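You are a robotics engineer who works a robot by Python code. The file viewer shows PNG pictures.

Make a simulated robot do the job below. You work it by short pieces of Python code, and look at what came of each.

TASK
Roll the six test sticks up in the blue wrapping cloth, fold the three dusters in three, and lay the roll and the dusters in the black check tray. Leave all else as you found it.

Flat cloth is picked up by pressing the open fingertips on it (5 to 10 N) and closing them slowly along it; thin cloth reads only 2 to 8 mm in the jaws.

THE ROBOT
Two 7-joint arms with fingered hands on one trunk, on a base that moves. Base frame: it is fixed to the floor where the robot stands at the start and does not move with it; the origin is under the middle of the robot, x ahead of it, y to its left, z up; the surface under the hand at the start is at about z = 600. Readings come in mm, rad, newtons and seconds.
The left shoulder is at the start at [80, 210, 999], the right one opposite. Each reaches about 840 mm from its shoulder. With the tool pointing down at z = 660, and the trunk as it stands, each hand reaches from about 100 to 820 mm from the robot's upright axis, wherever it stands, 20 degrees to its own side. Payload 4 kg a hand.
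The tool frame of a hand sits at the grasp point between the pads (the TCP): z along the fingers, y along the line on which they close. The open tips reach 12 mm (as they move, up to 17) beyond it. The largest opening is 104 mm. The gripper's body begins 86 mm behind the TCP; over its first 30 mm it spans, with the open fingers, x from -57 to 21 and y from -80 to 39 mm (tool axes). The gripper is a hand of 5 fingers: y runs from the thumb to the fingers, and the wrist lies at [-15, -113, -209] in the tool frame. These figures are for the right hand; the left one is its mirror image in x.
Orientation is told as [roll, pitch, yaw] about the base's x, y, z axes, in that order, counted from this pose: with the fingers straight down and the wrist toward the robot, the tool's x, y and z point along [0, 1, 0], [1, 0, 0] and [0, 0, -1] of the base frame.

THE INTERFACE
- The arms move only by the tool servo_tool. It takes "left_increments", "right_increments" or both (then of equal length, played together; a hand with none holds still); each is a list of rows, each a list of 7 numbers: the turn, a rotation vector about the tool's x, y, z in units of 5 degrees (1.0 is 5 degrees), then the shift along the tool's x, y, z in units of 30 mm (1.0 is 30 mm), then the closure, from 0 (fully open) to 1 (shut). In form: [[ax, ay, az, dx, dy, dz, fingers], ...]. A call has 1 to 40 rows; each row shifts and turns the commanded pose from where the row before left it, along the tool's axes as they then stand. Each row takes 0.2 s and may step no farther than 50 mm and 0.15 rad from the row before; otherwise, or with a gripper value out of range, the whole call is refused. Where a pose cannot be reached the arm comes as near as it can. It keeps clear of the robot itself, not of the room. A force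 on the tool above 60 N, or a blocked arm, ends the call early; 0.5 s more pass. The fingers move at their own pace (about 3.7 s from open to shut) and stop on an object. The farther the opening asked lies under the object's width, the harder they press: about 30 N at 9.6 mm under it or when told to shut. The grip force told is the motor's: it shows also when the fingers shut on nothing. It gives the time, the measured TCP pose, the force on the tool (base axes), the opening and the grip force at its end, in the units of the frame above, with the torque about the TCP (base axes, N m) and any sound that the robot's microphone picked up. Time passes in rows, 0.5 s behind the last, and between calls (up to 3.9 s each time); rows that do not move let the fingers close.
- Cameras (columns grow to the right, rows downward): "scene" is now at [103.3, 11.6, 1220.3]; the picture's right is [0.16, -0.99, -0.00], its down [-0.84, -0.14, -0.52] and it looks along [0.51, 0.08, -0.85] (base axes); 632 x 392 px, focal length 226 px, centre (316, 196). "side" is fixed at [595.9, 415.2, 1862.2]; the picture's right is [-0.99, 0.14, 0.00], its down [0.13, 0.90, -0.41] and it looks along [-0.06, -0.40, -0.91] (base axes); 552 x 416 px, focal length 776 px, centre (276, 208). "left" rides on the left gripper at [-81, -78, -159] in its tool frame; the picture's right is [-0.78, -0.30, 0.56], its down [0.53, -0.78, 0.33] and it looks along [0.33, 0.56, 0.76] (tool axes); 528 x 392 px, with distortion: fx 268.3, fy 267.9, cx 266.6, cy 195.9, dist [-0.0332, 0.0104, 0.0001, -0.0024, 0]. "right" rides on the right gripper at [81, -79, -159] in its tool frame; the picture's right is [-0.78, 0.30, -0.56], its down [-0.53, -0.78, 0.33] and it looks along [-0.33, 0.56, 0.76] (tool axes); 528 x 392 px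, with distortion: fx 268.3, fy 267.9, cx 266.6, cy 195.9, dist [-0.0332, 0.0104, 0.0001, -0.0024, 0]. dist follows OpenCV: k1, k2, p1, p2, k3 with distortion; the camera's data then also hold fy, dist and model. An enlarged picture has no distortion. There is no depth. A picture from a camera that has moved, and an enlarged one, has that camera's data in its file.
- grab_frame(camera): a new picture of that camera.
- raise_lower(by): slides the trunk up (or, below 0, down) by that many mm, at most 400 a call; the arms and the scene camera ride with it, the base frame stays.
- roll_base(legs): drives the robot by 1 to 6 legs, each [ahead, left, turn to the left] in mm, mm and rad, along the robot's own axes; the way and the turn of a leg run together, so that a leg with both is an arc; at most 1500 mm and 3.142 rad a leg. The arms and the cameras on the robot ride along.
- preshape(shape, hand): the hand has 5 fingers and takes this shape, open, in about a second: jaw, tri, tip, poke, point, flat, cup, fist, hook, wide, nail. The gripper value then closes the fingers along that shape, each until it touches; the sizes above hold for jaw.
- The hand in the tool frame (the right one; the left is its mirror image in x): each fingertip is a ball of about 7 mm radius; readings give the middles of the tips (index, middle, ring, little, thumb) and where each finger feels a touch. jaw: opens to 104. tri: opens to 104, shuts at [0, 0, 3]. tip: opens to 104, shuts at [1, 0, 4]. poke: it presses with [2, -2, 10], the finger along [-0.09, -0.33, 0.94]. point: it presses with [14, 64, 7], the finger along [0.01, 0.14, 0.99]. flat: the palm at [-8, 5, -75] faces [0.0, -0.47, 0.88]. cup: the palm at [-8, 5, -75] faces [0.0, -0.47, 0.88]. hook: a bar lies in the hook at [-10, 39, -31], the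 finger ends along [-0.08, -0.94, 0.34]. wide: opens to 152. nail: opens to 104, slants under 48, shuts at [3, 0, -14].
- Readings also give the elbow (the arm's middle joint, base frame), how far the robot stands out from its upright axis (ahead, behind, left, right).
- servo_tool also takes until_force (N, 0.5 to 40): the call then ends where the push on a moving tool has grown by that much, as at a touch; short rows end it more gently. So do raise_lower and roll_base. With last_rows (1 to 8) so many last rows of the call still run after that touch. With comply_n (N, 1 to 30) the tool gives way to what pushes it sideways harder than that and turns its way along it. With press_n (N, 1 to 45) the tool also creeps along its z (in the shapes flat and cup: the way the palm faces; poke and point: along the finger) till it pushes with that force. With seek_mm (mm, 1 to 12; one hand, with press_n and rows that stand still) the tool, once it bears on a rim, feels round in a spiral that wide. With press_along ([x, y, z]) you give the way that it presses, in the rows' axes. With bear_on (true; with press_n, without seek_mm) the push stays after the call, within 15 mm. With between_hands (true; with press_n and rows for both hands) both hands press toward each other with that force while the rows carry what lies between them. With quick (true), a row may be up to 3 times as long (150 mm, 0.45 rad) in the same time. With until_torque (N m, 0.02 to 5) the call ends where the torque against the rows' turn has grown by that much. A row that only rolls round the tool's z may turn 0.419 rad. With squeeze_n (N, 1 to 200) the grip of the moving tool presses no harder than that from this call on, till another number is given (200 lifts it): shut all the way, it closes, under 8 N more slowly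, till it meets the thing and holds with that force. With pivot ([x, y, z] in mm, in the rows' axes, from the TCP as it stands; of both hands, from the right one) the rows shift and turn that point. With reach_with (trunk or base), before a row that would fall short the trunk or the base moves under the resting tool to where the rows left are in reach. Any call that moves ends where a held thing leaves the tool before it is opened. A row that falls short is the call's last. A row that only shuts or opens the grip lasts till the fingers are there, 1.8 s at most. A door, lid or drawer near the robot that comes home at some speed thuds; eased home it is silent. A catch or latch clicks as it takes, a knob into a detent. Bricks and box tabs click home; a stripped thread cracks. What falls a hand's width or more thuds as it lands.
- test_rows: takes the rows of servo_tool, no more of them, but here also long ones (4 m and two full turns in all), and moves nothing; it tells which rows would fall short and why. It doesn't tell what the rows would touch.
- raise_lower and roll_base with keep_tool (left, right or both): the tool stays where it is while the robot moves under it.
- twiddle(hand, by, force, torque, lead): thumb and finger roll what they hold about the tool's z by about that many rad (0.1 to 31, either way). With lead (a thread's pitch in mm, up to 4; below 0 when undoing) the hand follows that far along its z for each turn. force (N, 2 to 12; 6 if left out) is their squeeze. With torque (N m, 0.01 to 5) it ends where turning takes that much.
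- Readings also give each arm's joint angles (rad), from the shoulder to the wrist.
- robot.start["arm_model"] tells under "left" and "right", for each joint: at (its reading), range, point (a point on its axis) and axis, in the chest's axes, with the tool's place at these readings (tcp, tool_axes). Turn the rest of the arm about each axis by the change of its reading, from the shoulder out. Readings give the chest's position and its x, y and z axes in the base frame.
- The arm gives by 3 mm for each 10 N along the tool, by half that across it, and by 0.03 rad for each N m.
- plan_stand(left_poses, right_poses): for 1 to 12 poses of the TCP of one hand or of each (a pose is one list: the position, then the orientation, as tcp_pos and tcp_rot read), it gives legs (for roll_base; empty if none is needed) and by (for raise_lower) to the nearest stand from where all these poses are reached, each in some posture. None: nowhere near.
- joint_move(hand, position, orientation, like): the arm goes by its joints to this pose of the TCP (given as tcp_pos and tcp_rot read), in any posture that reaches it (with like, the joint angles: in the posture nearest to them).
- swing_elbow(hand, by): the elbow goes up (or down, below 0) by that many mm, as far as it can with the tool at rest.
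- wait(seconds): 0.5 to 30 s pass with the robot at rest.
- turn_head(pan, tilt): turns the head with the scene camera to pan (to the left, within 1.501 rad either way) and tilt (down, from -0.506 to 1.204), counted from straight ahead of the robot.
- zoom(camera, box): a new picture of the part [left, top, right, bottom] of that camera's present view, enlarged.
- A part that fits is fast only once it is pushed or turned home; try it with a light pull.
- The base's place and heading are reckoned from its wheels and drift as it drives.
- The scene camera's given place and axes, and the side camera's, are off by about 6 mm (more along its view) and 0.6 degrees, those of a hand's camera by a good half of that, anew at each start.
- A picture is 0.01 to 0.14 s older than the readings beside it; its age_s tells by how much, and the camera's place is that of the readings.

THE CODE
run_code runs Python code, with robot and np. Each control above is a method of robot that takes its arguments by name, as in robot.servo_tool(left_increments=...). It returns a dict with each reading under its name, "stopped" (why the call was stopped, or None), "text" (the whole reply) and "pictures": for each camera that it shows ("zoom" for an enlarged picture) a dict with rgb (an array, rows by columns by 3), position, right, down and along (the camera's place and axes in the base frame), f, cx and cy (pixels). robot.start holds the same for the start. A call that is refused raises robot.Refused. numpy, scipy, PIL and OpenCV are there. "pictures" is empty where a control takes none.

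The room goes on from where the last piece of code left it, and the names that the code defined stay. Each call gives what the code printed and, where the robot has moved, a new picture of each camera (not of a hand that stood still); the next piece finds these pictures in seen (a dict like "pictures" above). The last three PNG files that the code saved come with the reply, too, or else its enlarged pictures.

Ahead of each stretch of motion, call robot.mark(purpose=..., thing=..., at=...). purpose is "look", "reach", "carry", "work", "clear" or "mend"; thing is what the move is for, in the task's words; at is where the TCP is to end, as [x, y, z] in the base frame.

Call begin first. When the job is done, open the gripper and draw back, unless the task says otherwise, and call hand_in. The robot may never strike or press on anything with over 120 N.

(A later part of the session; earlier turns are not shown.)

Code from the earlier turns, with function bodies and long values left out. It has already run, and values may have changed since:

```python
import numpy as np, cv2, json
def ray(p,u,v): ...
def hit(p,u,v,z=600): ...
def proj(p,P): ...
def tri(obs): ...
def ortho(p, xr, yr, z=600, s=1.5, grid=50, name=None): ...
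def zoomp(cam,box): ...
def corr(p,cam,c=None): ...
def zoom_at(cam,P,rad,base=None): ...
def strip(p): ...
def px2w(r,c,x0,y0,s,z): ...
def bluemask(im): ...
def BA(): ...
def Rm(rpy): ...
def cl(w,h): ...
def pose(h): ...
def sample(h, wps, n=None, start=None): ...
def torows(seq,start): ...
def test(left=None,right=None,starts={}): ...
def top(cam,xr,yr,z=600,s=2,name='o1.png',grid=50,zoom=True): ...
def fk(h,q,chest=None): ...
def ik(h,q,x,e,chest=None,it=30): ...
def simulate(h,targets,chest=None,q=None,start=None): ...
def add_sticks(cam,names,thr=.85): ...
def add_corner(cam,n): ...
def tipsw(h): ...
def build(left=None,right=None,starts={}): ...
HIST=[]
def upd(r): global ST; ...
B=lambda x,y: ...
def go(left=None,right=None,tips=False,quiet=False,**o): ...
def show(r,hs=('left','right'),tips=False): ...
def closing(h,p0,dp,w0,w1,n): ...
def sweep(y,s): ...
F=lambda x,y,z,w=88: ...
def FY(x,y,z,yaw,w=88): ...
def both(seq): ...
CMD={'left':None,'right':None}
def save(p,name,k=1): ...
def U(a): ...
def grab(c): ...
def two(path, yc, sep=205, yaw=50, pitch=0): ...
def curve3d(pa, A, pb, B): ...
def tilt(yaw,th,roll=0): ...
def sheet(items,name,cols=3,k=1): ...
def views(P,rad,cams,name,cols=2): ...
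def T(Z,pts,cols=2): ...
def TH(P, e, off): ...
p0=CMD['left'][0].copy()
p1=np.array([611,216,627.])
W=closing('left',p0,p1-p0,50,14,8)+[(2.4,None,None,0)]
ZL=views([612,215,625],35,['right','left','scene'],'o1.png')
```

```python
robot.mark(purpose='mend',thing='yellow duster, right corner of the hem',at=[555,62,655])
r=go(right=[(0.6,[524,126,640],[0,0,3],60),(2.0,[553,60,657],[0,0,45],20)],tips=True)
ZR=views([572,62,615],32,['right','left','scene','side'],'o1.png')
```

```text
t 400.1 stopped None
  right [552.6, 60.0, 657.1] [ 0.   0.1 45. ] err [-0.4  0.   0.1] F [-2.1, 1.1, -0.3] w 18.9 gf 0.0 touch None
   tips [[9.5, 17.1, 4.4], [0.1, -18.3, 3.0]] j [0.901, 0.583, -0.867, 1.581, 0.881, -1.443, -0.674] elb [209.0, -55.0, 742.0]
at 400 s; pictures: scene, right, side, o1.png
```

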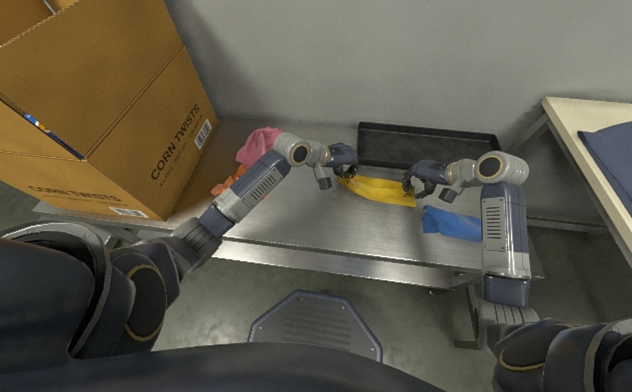

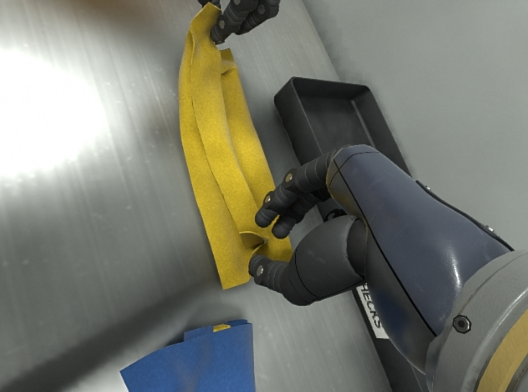

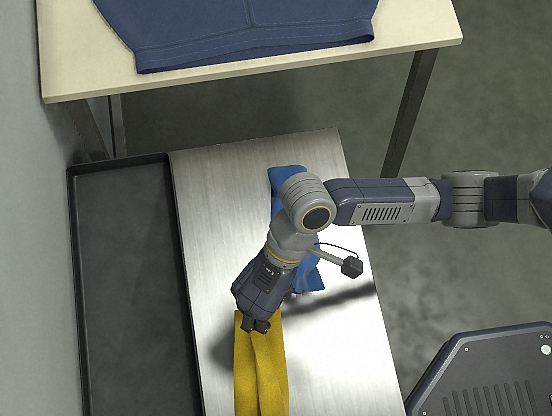

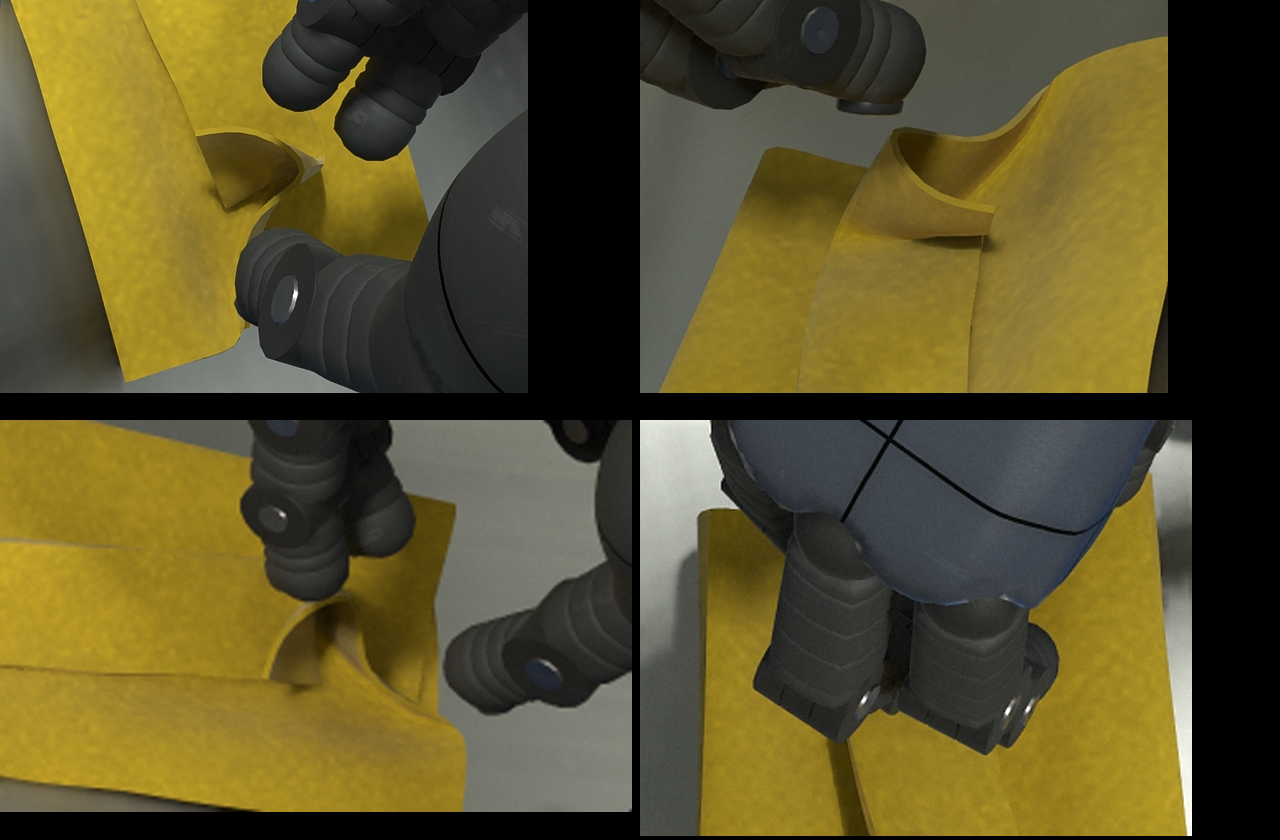

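```python
print('R tip',end=' ');T(ZR,[(196,134),(993,210),(267,679)])
print('R crest',end=' ');T(ZR,[(302,170),(897,130),(352,598)])
print('R foot',end=' ');T(ZR,[(228,210),(318,683)])
print('R apex',end=' ');T(ZR,[(322,163),(836,245)])
curve3d(ZR[0],[(220,130),(250,132),(280,146)],ZR[1],[(993-640,210),(960-640,205),(930-640,193),(908-640,170),(897-640,130)])
```

```text
R tip [553.8  74.9 619.1] [0.9 0.9 0.7]
R crest [567.7  61.4 629.5] [0.7 1.2 0.8]
R foot [564.   59.2 605.5] [0.2 0.2]
R apex [585.8  61.7 611.7] [0.7 0.7]
[558.4  74.5 621.9] 0.01 [499.2 323.2]
[562.5  72.1 625.5] 0.01 [448.  291.2]
[564.4  67.5 630.9] 0.01 [416. 224.]
at 400 s; pictures: none, as the robot has not moved
```

```python
P=np.array([560,68,618.5])
r=go(right=[(0.6,[558.5,66.5,638],[0,-5,45],19),(1.2,P+[-1,-1,0],[0,-7,45],19),(1.6,P,None,14),(2.4,None,None,0)],tips=True,squeeze_n=14)
ZR=views([565,65,618],30,['right','left','scene'],'o1.png')
```

```text
t 403.5 stopped None
  right [559.7, 67.8, 619.1] [-0.1 -6.7 44.9] err [-0.3 -0.2  0.6] F [-1.8, -1.6, 0.1] w 7.8 gf 13.9 touch None
   tips [[8.5, 6.7, 3.4], [1.1, -3.3, 0.6]] j [0.941, 0.459, -0.855, 1.517, 0.913, -1.29, -0.85] elb [184.0, -31.0, 724.0]
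at 403 s; pictures: scene, right, side, o1.png
```

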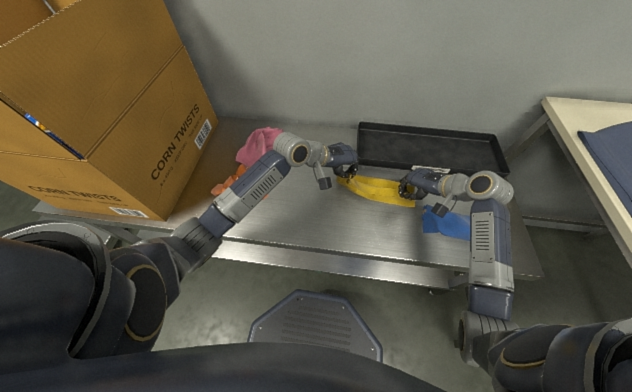

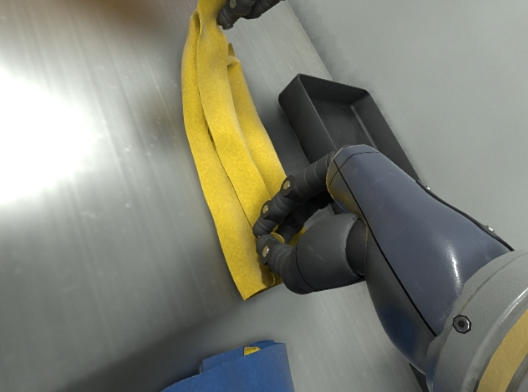

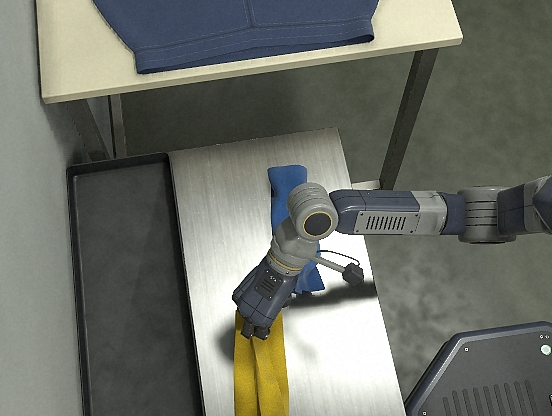

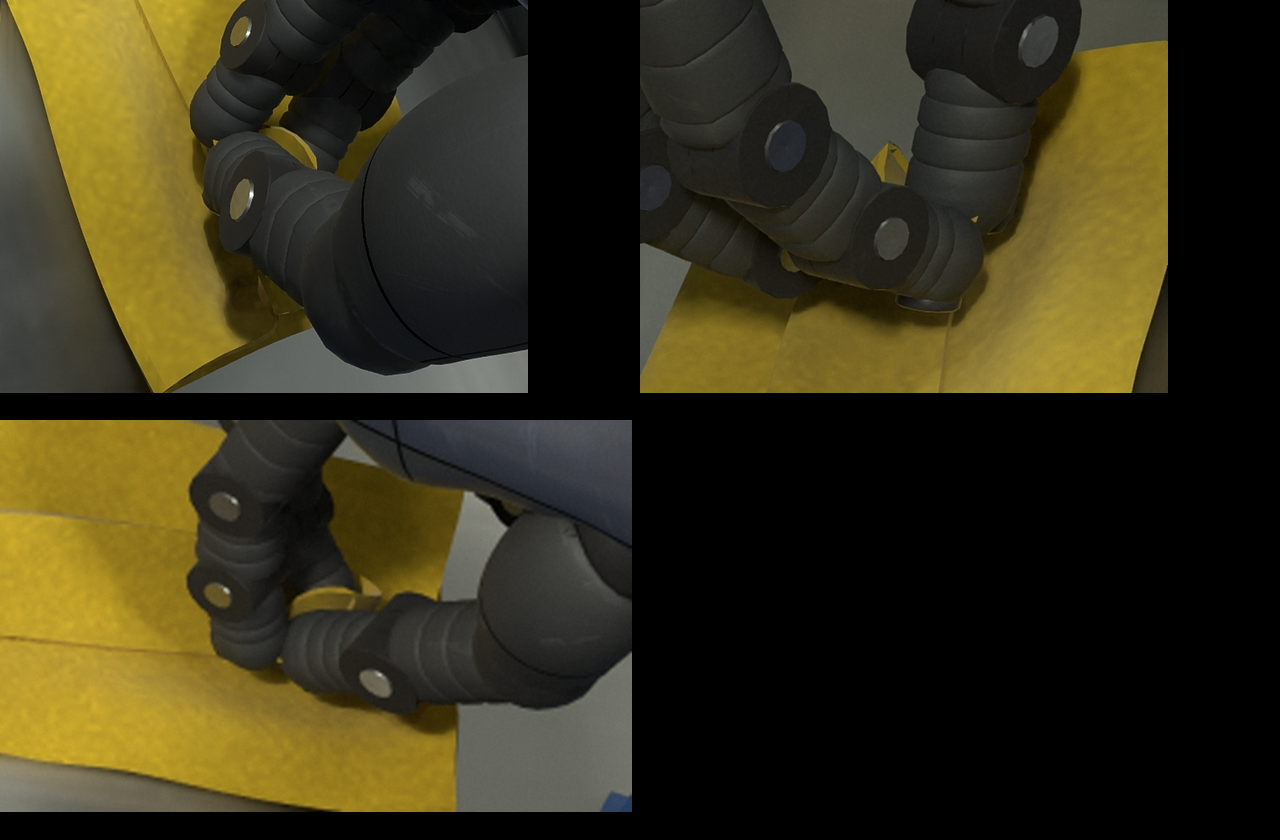

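```python
robot.mark(purpose='work',thing='yellow duster, raise the hem',at=[566,160,676])
r=go(left=[(1.8,[562,266,668],[0,8,-25],0)],right=[(0.8,[562,63,645],[0,0,42],0),(1.8,[568,56,680],[0,8,35])],tips=True)
save(zoom_at('right',[570,170,640],100),'o1.png',1.6)
save(zoom_at('left',[570,150,640],100),'o2.png',1.6)
save(zoom_at('scene',[565,165,635],130),'o3.png',1.6)
```

```text
t 405.8 stopped None
  left [562.0, 264.5, 667.9] [  0.1   8.1 -24.9] err [ 0.  -1.5 -0.1] F [-0.2, -2.4, 1.3] w 1.1 gf 13.8 touch None
   tips [[-8.6, 5.2, 3.8], [1.6, -4.2, 1.1]] j [0.122, 0.78, -0.934, 1.452, 0.426, -1.45, 0.428] elb [325.0, 536.0, 778.0]
  right [568.0, 56.4, 680.1] [-0.3  7.8 35.2] err [0.  0.4 0.1] F [-1.8, 0.2, -1.0] w 3.8 gf 14.0 touch None
   tips [[8.4, 6.5, 3.1], [1.1, -3.3, 0.6]] j [0.771, 0.707, -0.84, 1.557, 0.759, -1.532, -0.384] elb [247.0, -64.0, 762.0]
at 406 s; pictures: scene, right, left, side, o1.png, o2.png, o3.png
```

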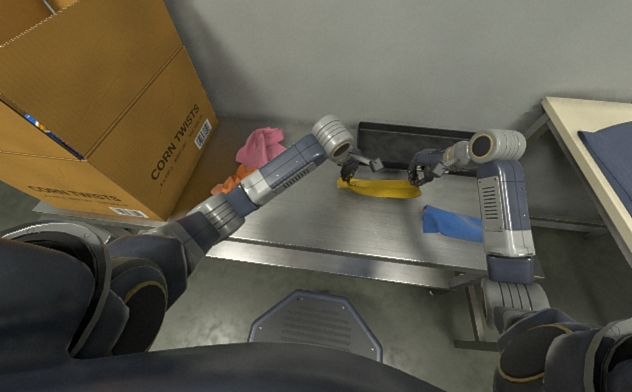

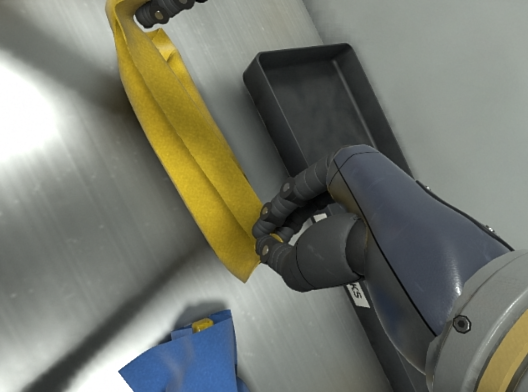

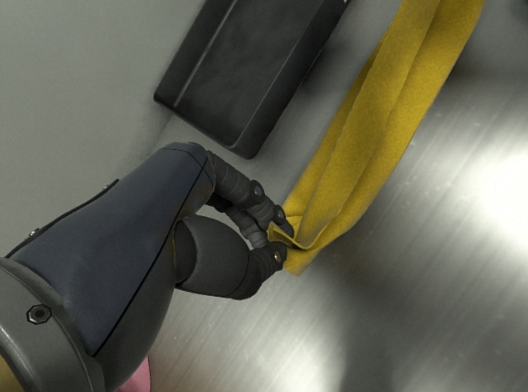

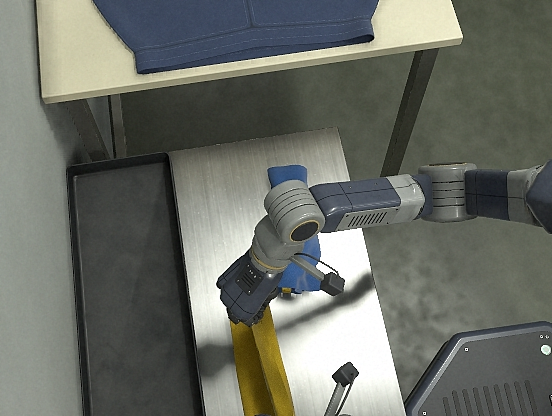

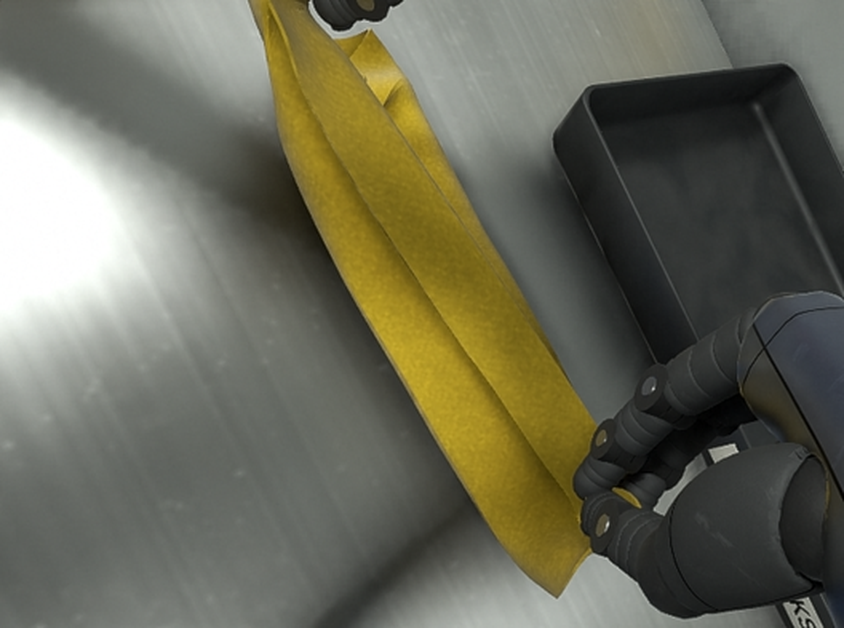

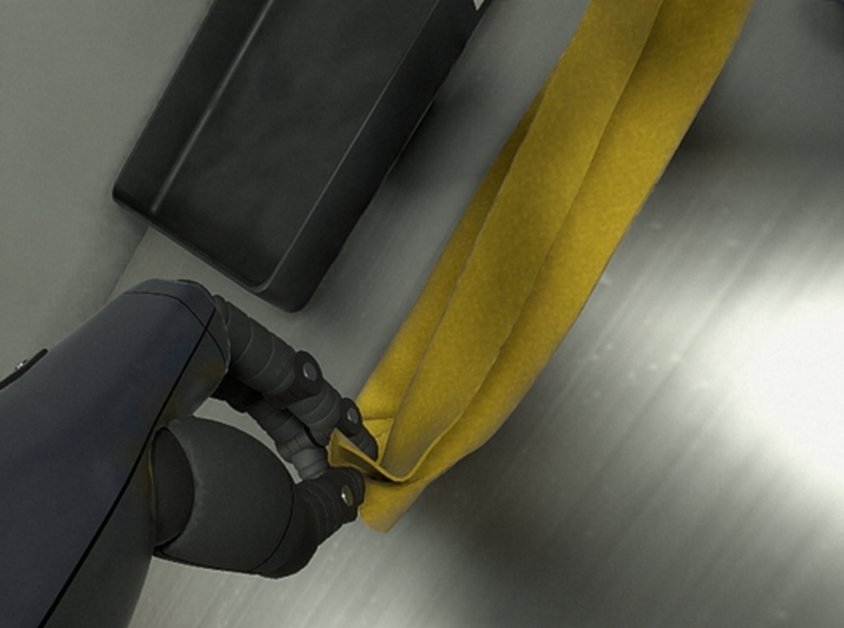

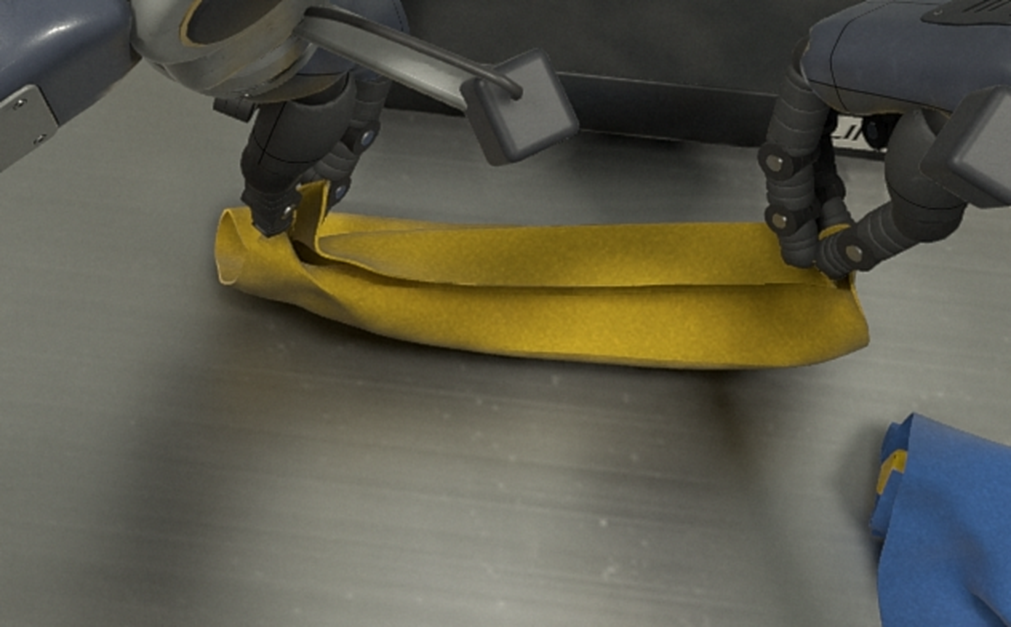

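```python
robot.mark(purpose='mend',thing='yellow duster, open the hem',at=[515,160,660])
r=go(left=[(2.0,[513,265,655],tilt(-20,42),0)],right=[(2.0,[520,56,668],tilt(28,45),0)],tips=True)
save(zoom_at('right',[540,170,640],100),'o1.png',1.6)
save(zoom_at('left',[540,150,640],100),'o2.png',1.6)
save(zoom_at('scene',[540,165,635],130),'o3.png',1.6)
```

```text
t 408.3 stopped None
  left [513.5, 263.3, 654.6] [-17.2  39.2 -26.1] err [ 0.5 -1.7 -0.4] F [1.5, -2.2, -0.4] w 1.1 gf 13.7 touch None
   tips [[-8.6, 5.2, 3.8], [1.6, -4.2, 1.1]] j [-0.014, 0.92, -0.763, 1.047, 0.833, -1.724, 0.442] elb [355.0, 506.0, 805.0]
  right [519.5, 55.6, 668.6] [25.3 38.7 37. ] err [-0.5 -0.4  0.6] F [1.3, 0.0, 0.1] w 3.5 gf 14.3 touch None
   tips [[8.4, 6.5, 3.1], [0.3, -1.9, 0.2]] j [0.565, 0.929, -0.799, 1.073, 0.958, -1.915, -0.148] elb [313.0, -61.0, 807.0]
at 408 s; pictures: scene, right, left, side, o1.png, o2.png, o3.png
```

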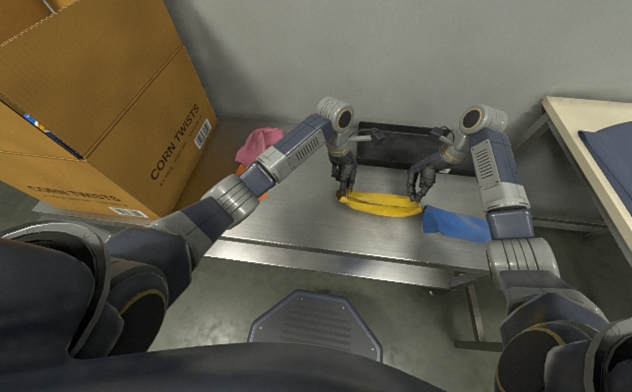

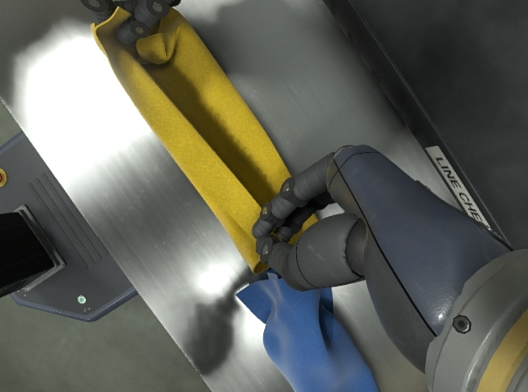

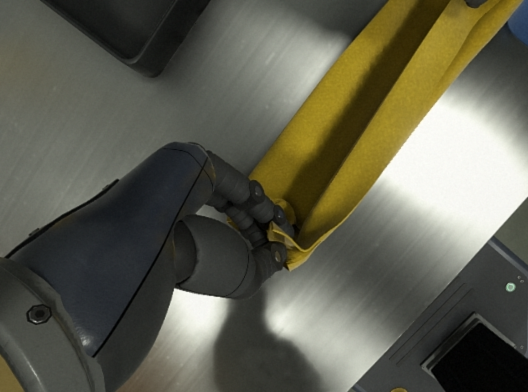

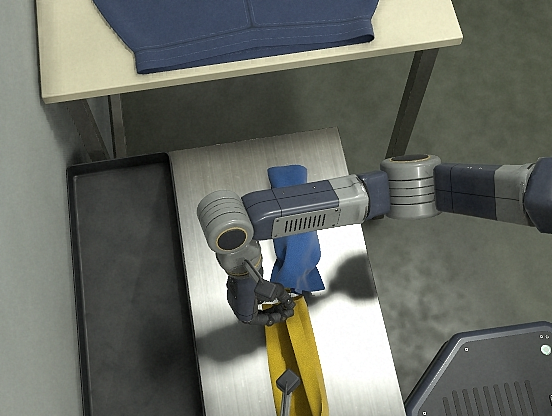

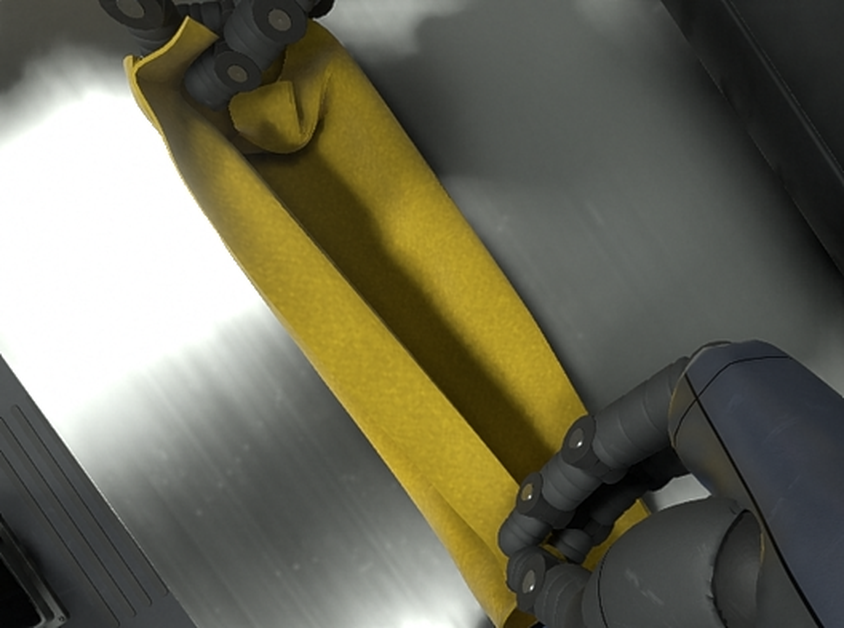

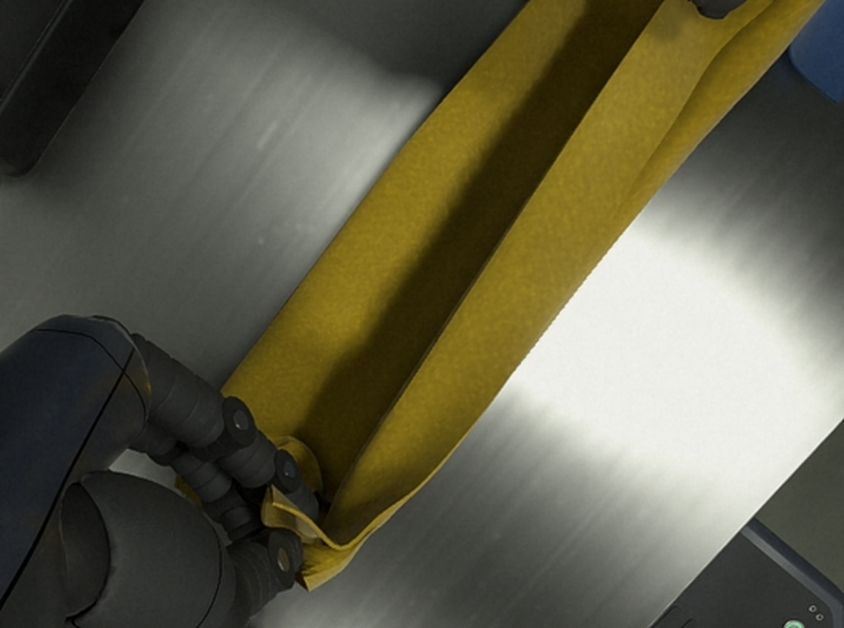

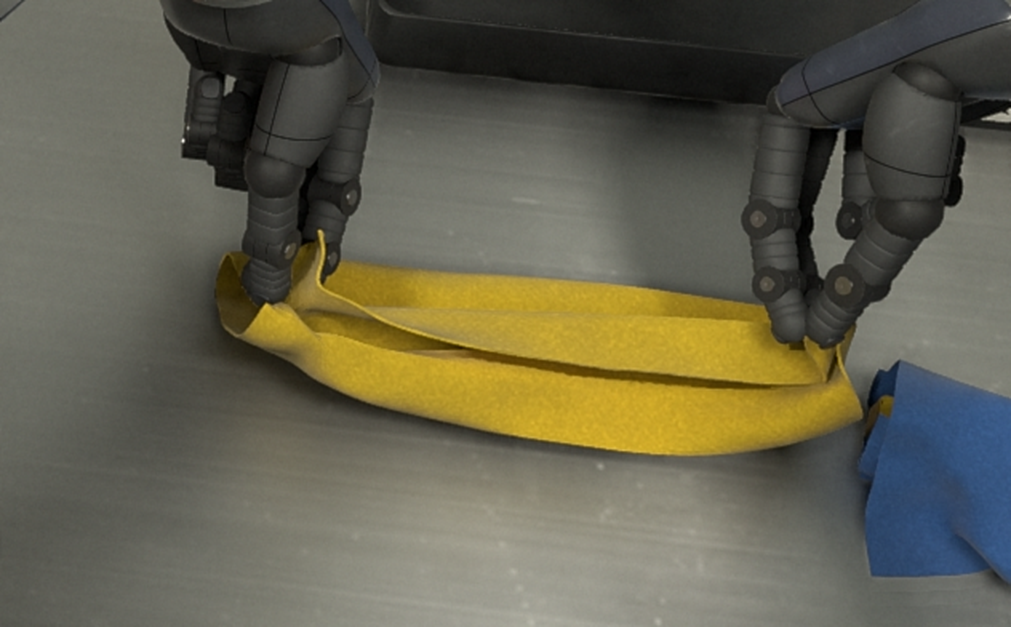

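```python
robot.mark(purpose='mend',thing='yellow duster, free the hem',at=[520,45,720])
r=go(right=[(0.8,[520,58,668],None,22),(2.2,[515,40,725],[0,0,45],36)],tips=True)
save(zoom_at('right',[540,170,630],120),'o1.png',1.6)
save(zoom_at('left',[540,150,630],120),'o2.png',1.6)
save(zoom_at('scene',[540,165,635],130),'o3.png',1.6)
```

```text
t 412.4 stopped None
  right [514.5, 39.7, 725.5] [ 0.   0.  44.9] err [-0.5 -0.3  0.5] F [-1.9, 0.3, -1.6] w 35.9 gf 0.0 touch None
   tips [[8.5, 24.8, 3.6], [0.7, -26.0, 2.9]] j [0.956, 0.628, -0.766, 1.78, 0.951, -1.677, -0.595] elb [209.0, -67.0, 747.0]
at 412 s; pictures: scene, right, side, o1.png, o2.png, o3.png
```

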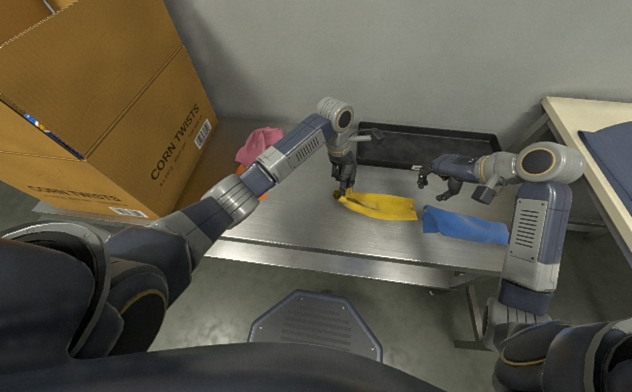

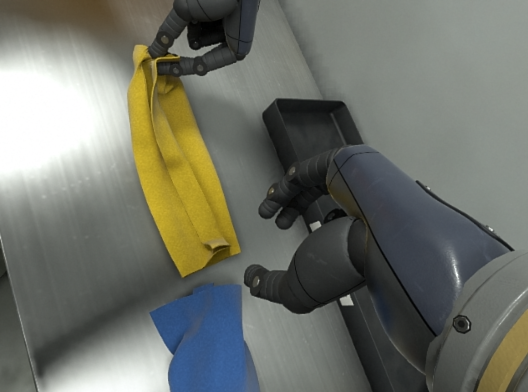

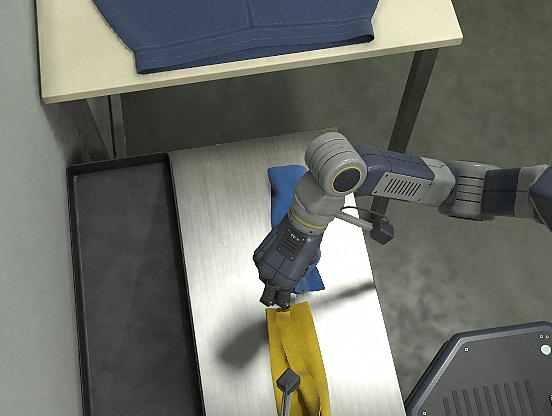

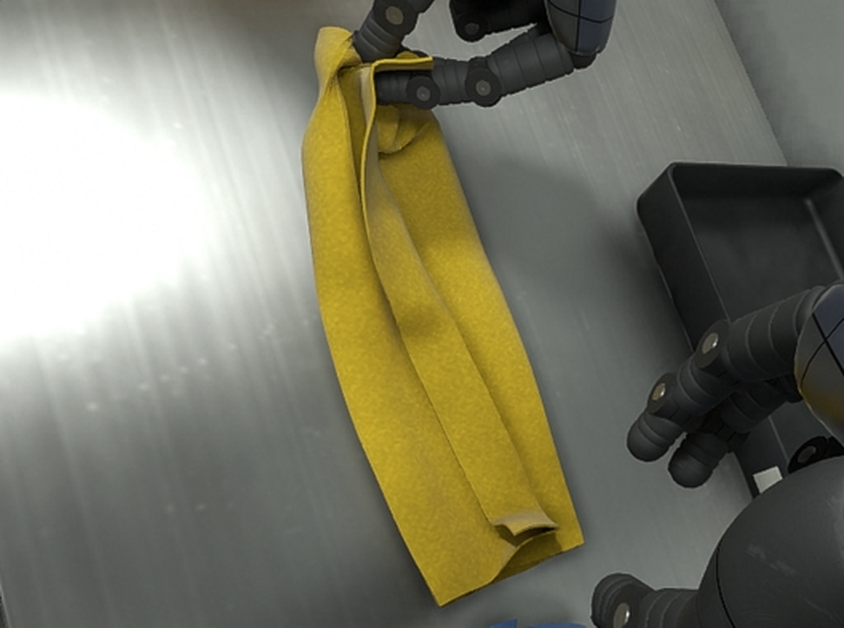

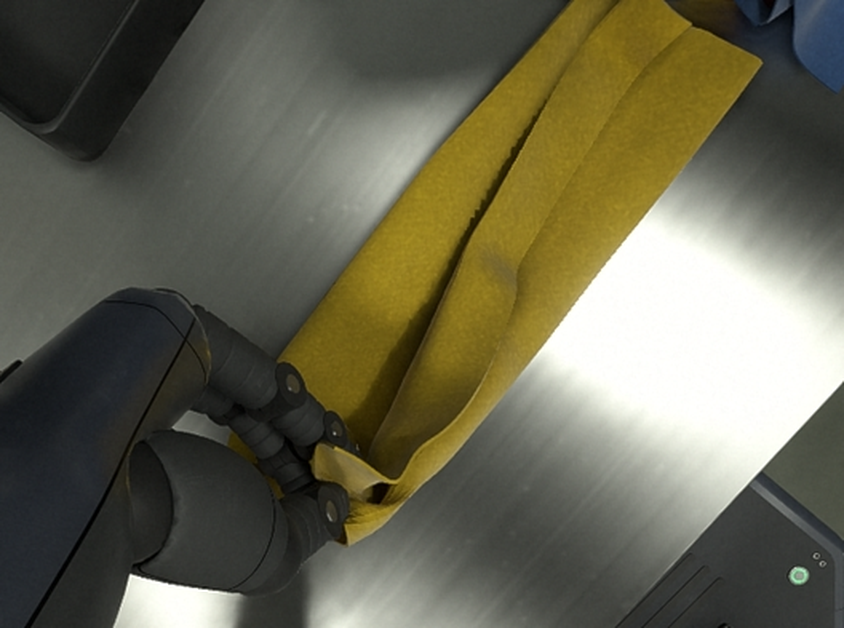

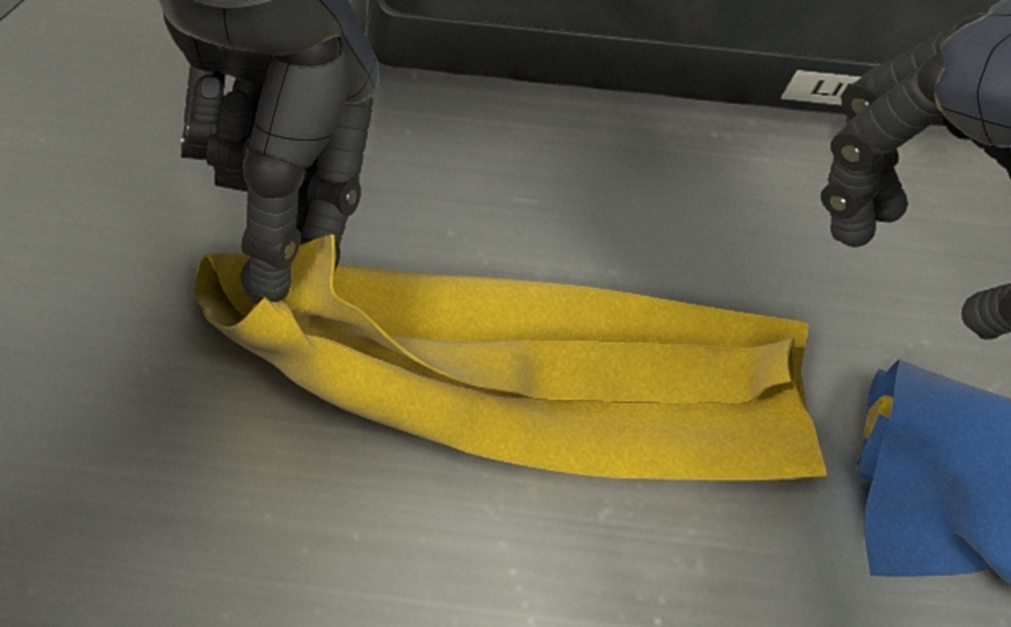

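```python
robot.mark(purpose='mend',thing='yellow duster, hang it open',at=[520,300,945])
Lw=[(1.0,[515,262,740],tilt(-30,20),0),(2.6,[520,290,945],[0,-20,-45])]
simulate('left',[(w[1],w[2]) for w in Lw])
r=go(left=Lw,tips=True)
save(zoom_at('scene',[520,280,780],170),'o3.png',1.6)
```

```text
[515, 262, 740] [-10.31410482  17.22939656 -31.56670397] err 0.000 elbow [350. 532. 802.] wrist [501. 332. 968.] q [ 0.1   0.91 -0.8   1.51  0.74 -1.72  0.42]
[520, 290, 945] [0, -20, -45] err 0.000 elbow [370. 572. 842.] wrist [ 405.  427. 1103.] q [ 0.26  1.08 -0.58  1.94  0.87 -1.65  0.21]
t 415.3 stopped None
  left [519.8, 289.0, 945.4] [  0.  -19.9 -45.1] err [-0.2 -1.   0.4] F [0.2, -0.3, 0.3] w 1.1 gf 14.0 touch None
   tips [[-8.6, 5.2, 3.8], [0.1, -4.3, 0.8]] j [0.26, 1.082, -0.581, 1.948, 0.871, -1.651, 0.222] elb [371.0, 572.0, 843.0]
at 416 s; pictures: scene, left, side, o3.png
```

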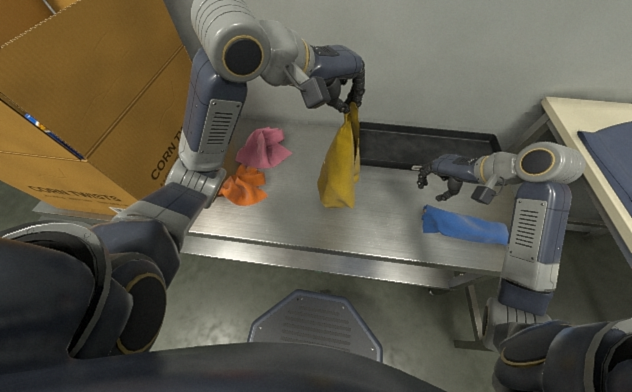

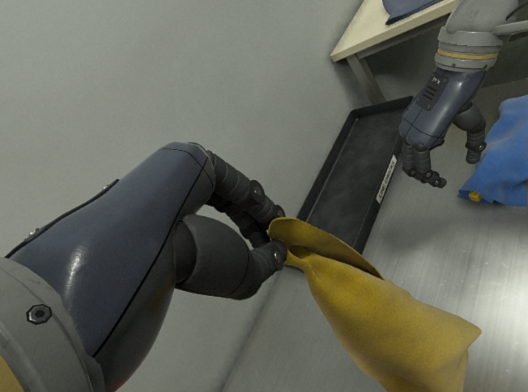

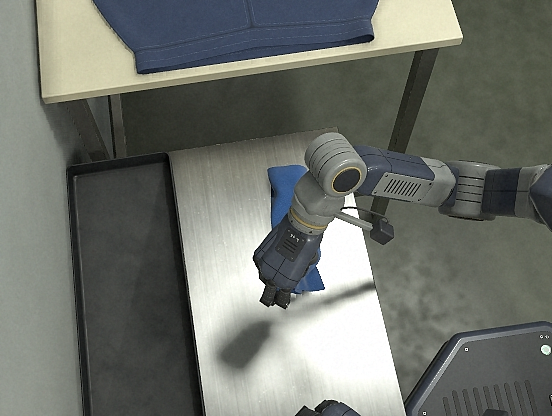

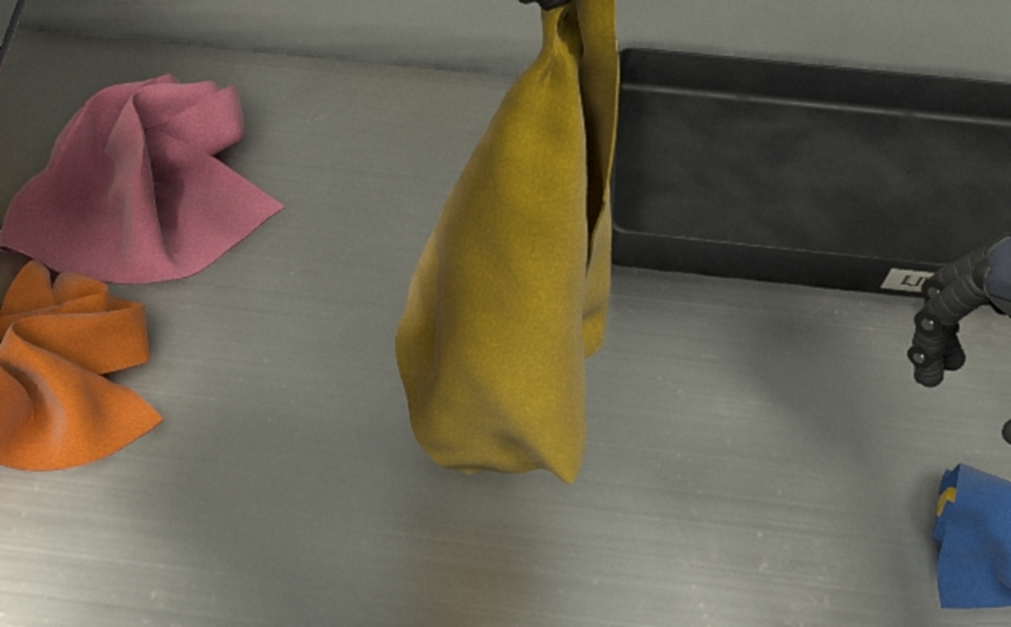

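```python
save(grab('right'),'o1.png',2)
save(zoomp('left',[250,180,528,392]),'o2.png',1.8)
save(zoom_at('scene',[530,290,720],110),'o3.png',1.6)
```

```text
at 419 s; pictures: o1.png, o2.png, o3.png
```

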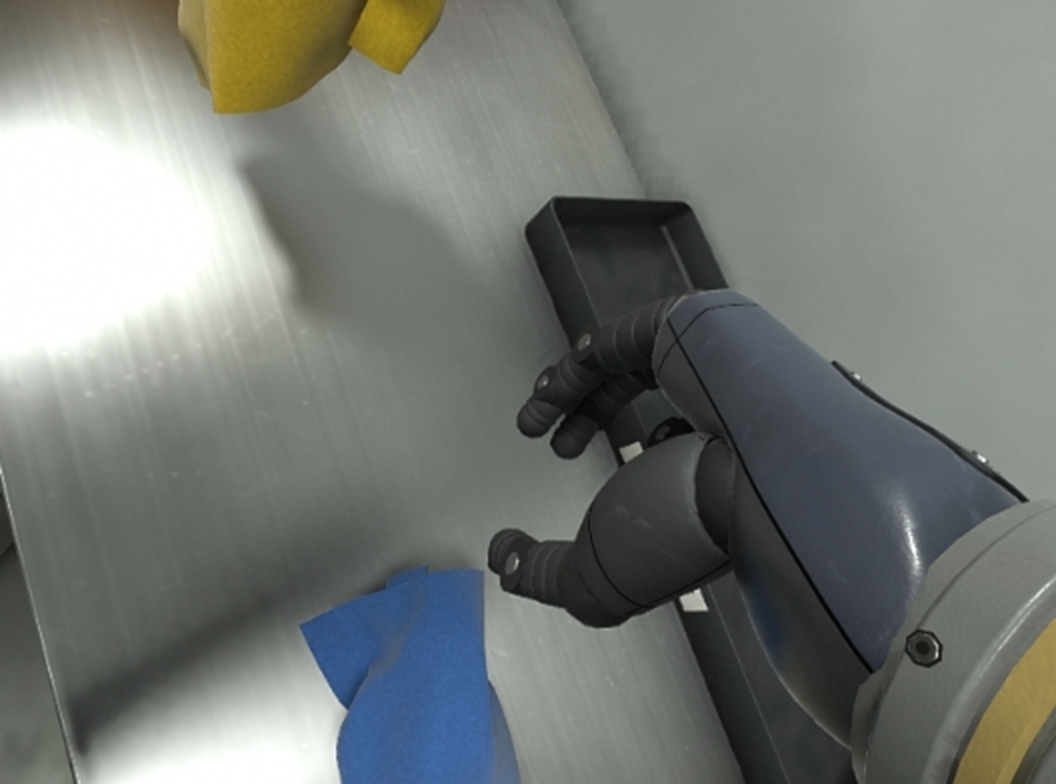

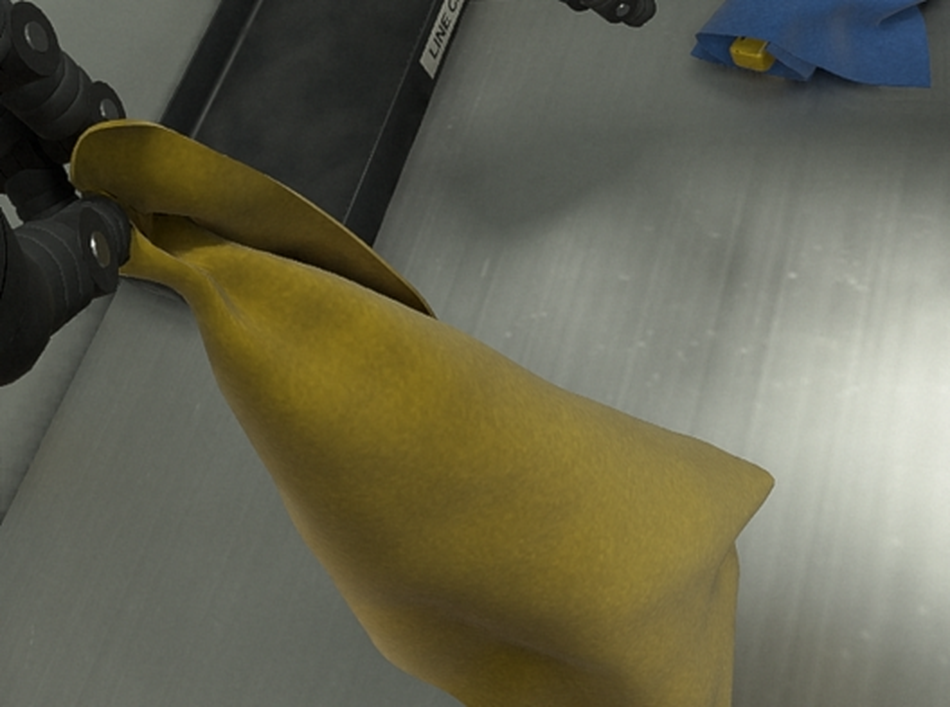

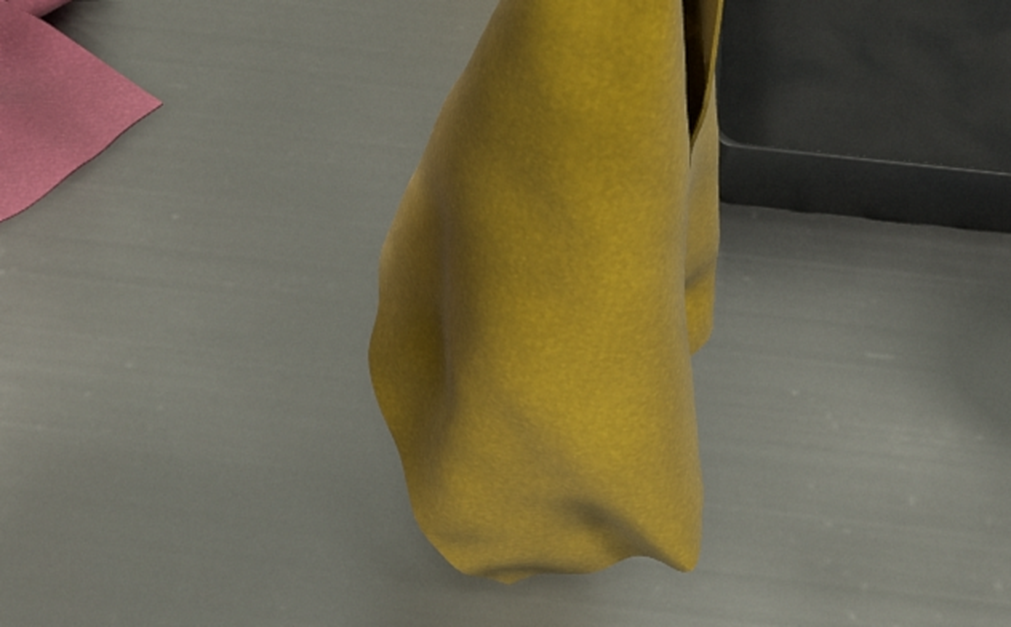

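```python
robot.mark(purpose='reach',thing='yellow duster, hanging corner',at=[540,185,735])
Rw=[(1.6,[540,185,735],[0,-30,65],36)]
simulate('right',[(w[1],w[2]) for w in Rw])
r=go(right=Rw,tips=True)
save(grab('right'),'o1.png',2)
save(zoom_at('right',[545,290,730],60),'o2.png',1.6)
```

```text
[540, 185, 735] [0, -30, 65] err 0.000 elbow [200. -19. 724.] wrist [468.  -5. 859.] q [ 0.79  0.46 -0.74  1.65  1.33 -1.34 -1.  ]
t 421.2 stopped None
  right [539.2, 185.6, 735.7] [ -0.1 -30.1  65.2] err [-0.8  0.6  0.7] F [-0.8, -2.3, -0.1] w 35.9 gf 0.1 touch None
   tips [[8.5, 24.8, 3.6], [0.7, -26.0, 2.9]] j [0.794, 0.456, -0.738, 1.66, 1.335, -1.349, -0.998] elb [199.0, -19.0, 723.0]
at 421 s; pictures: scene, right, side, o1.png, o2.png
```

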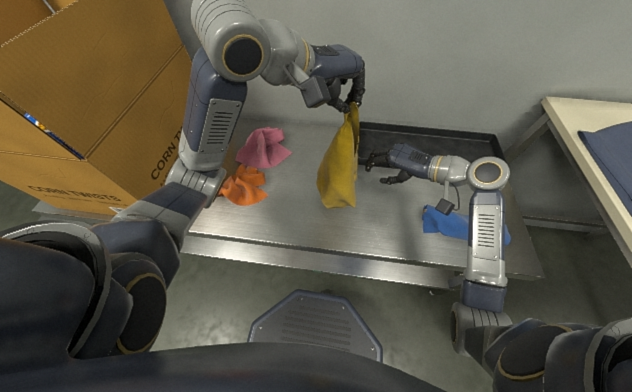

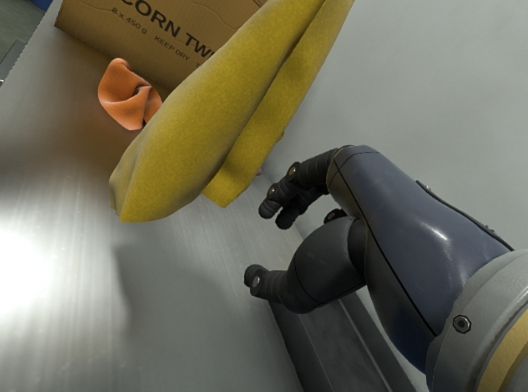

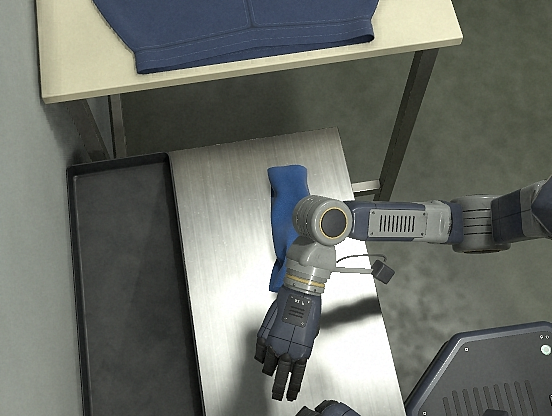

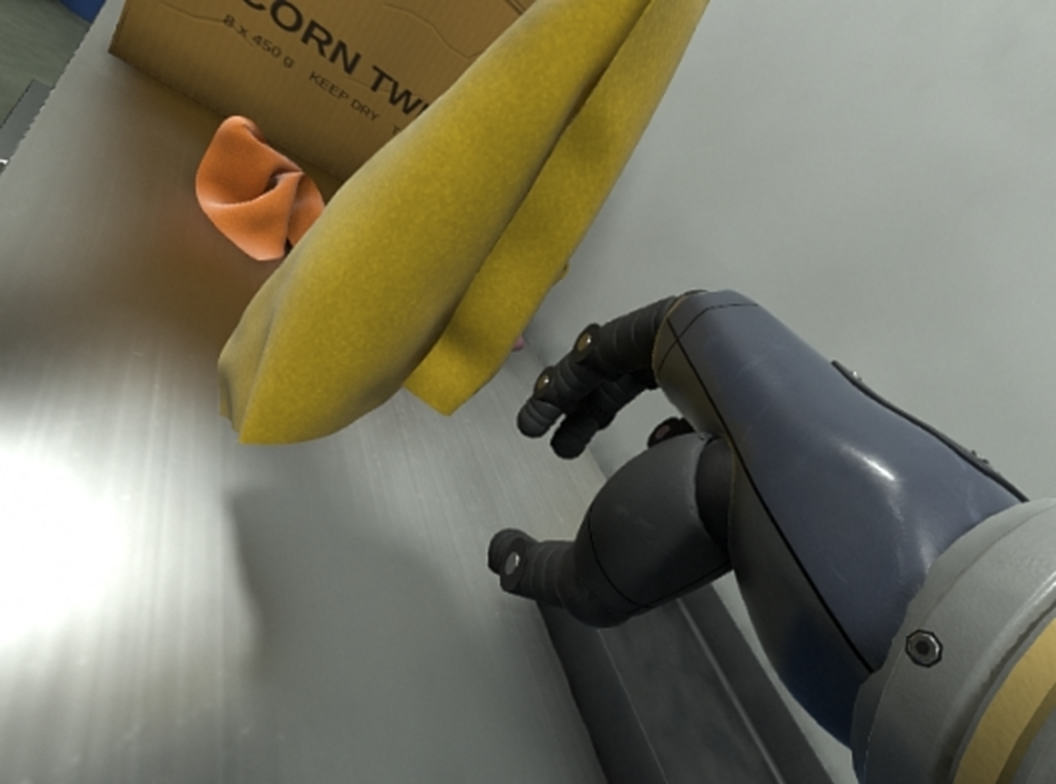

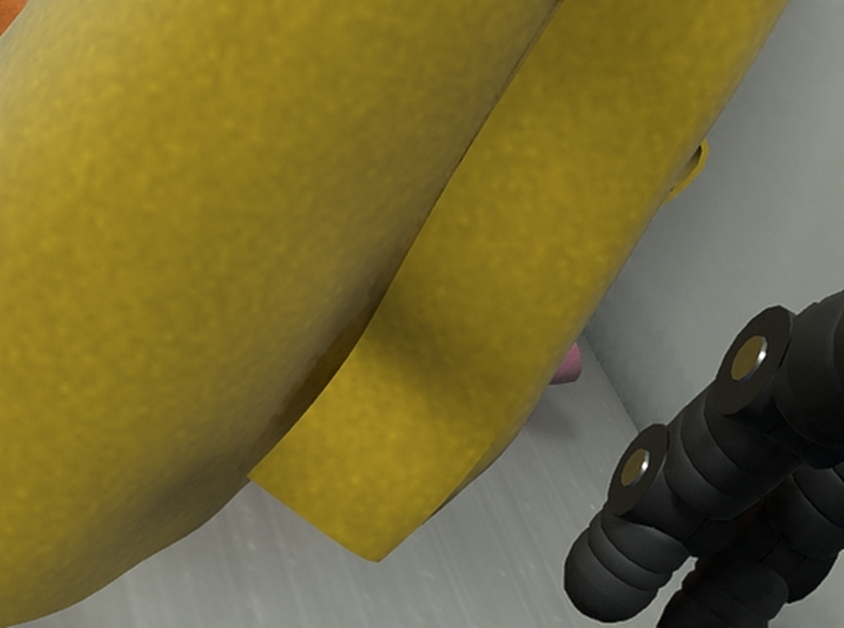

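```python
Z=views([545,285,725],45,['right','scene'],'o1.png')
q=Z[0]
for p in HIST[-3:]: print(p['t'],list(p['pictures']))
```

```text
412.4 []
415.3 []
421.2 []
at 421 s; pictures: o1.png
```

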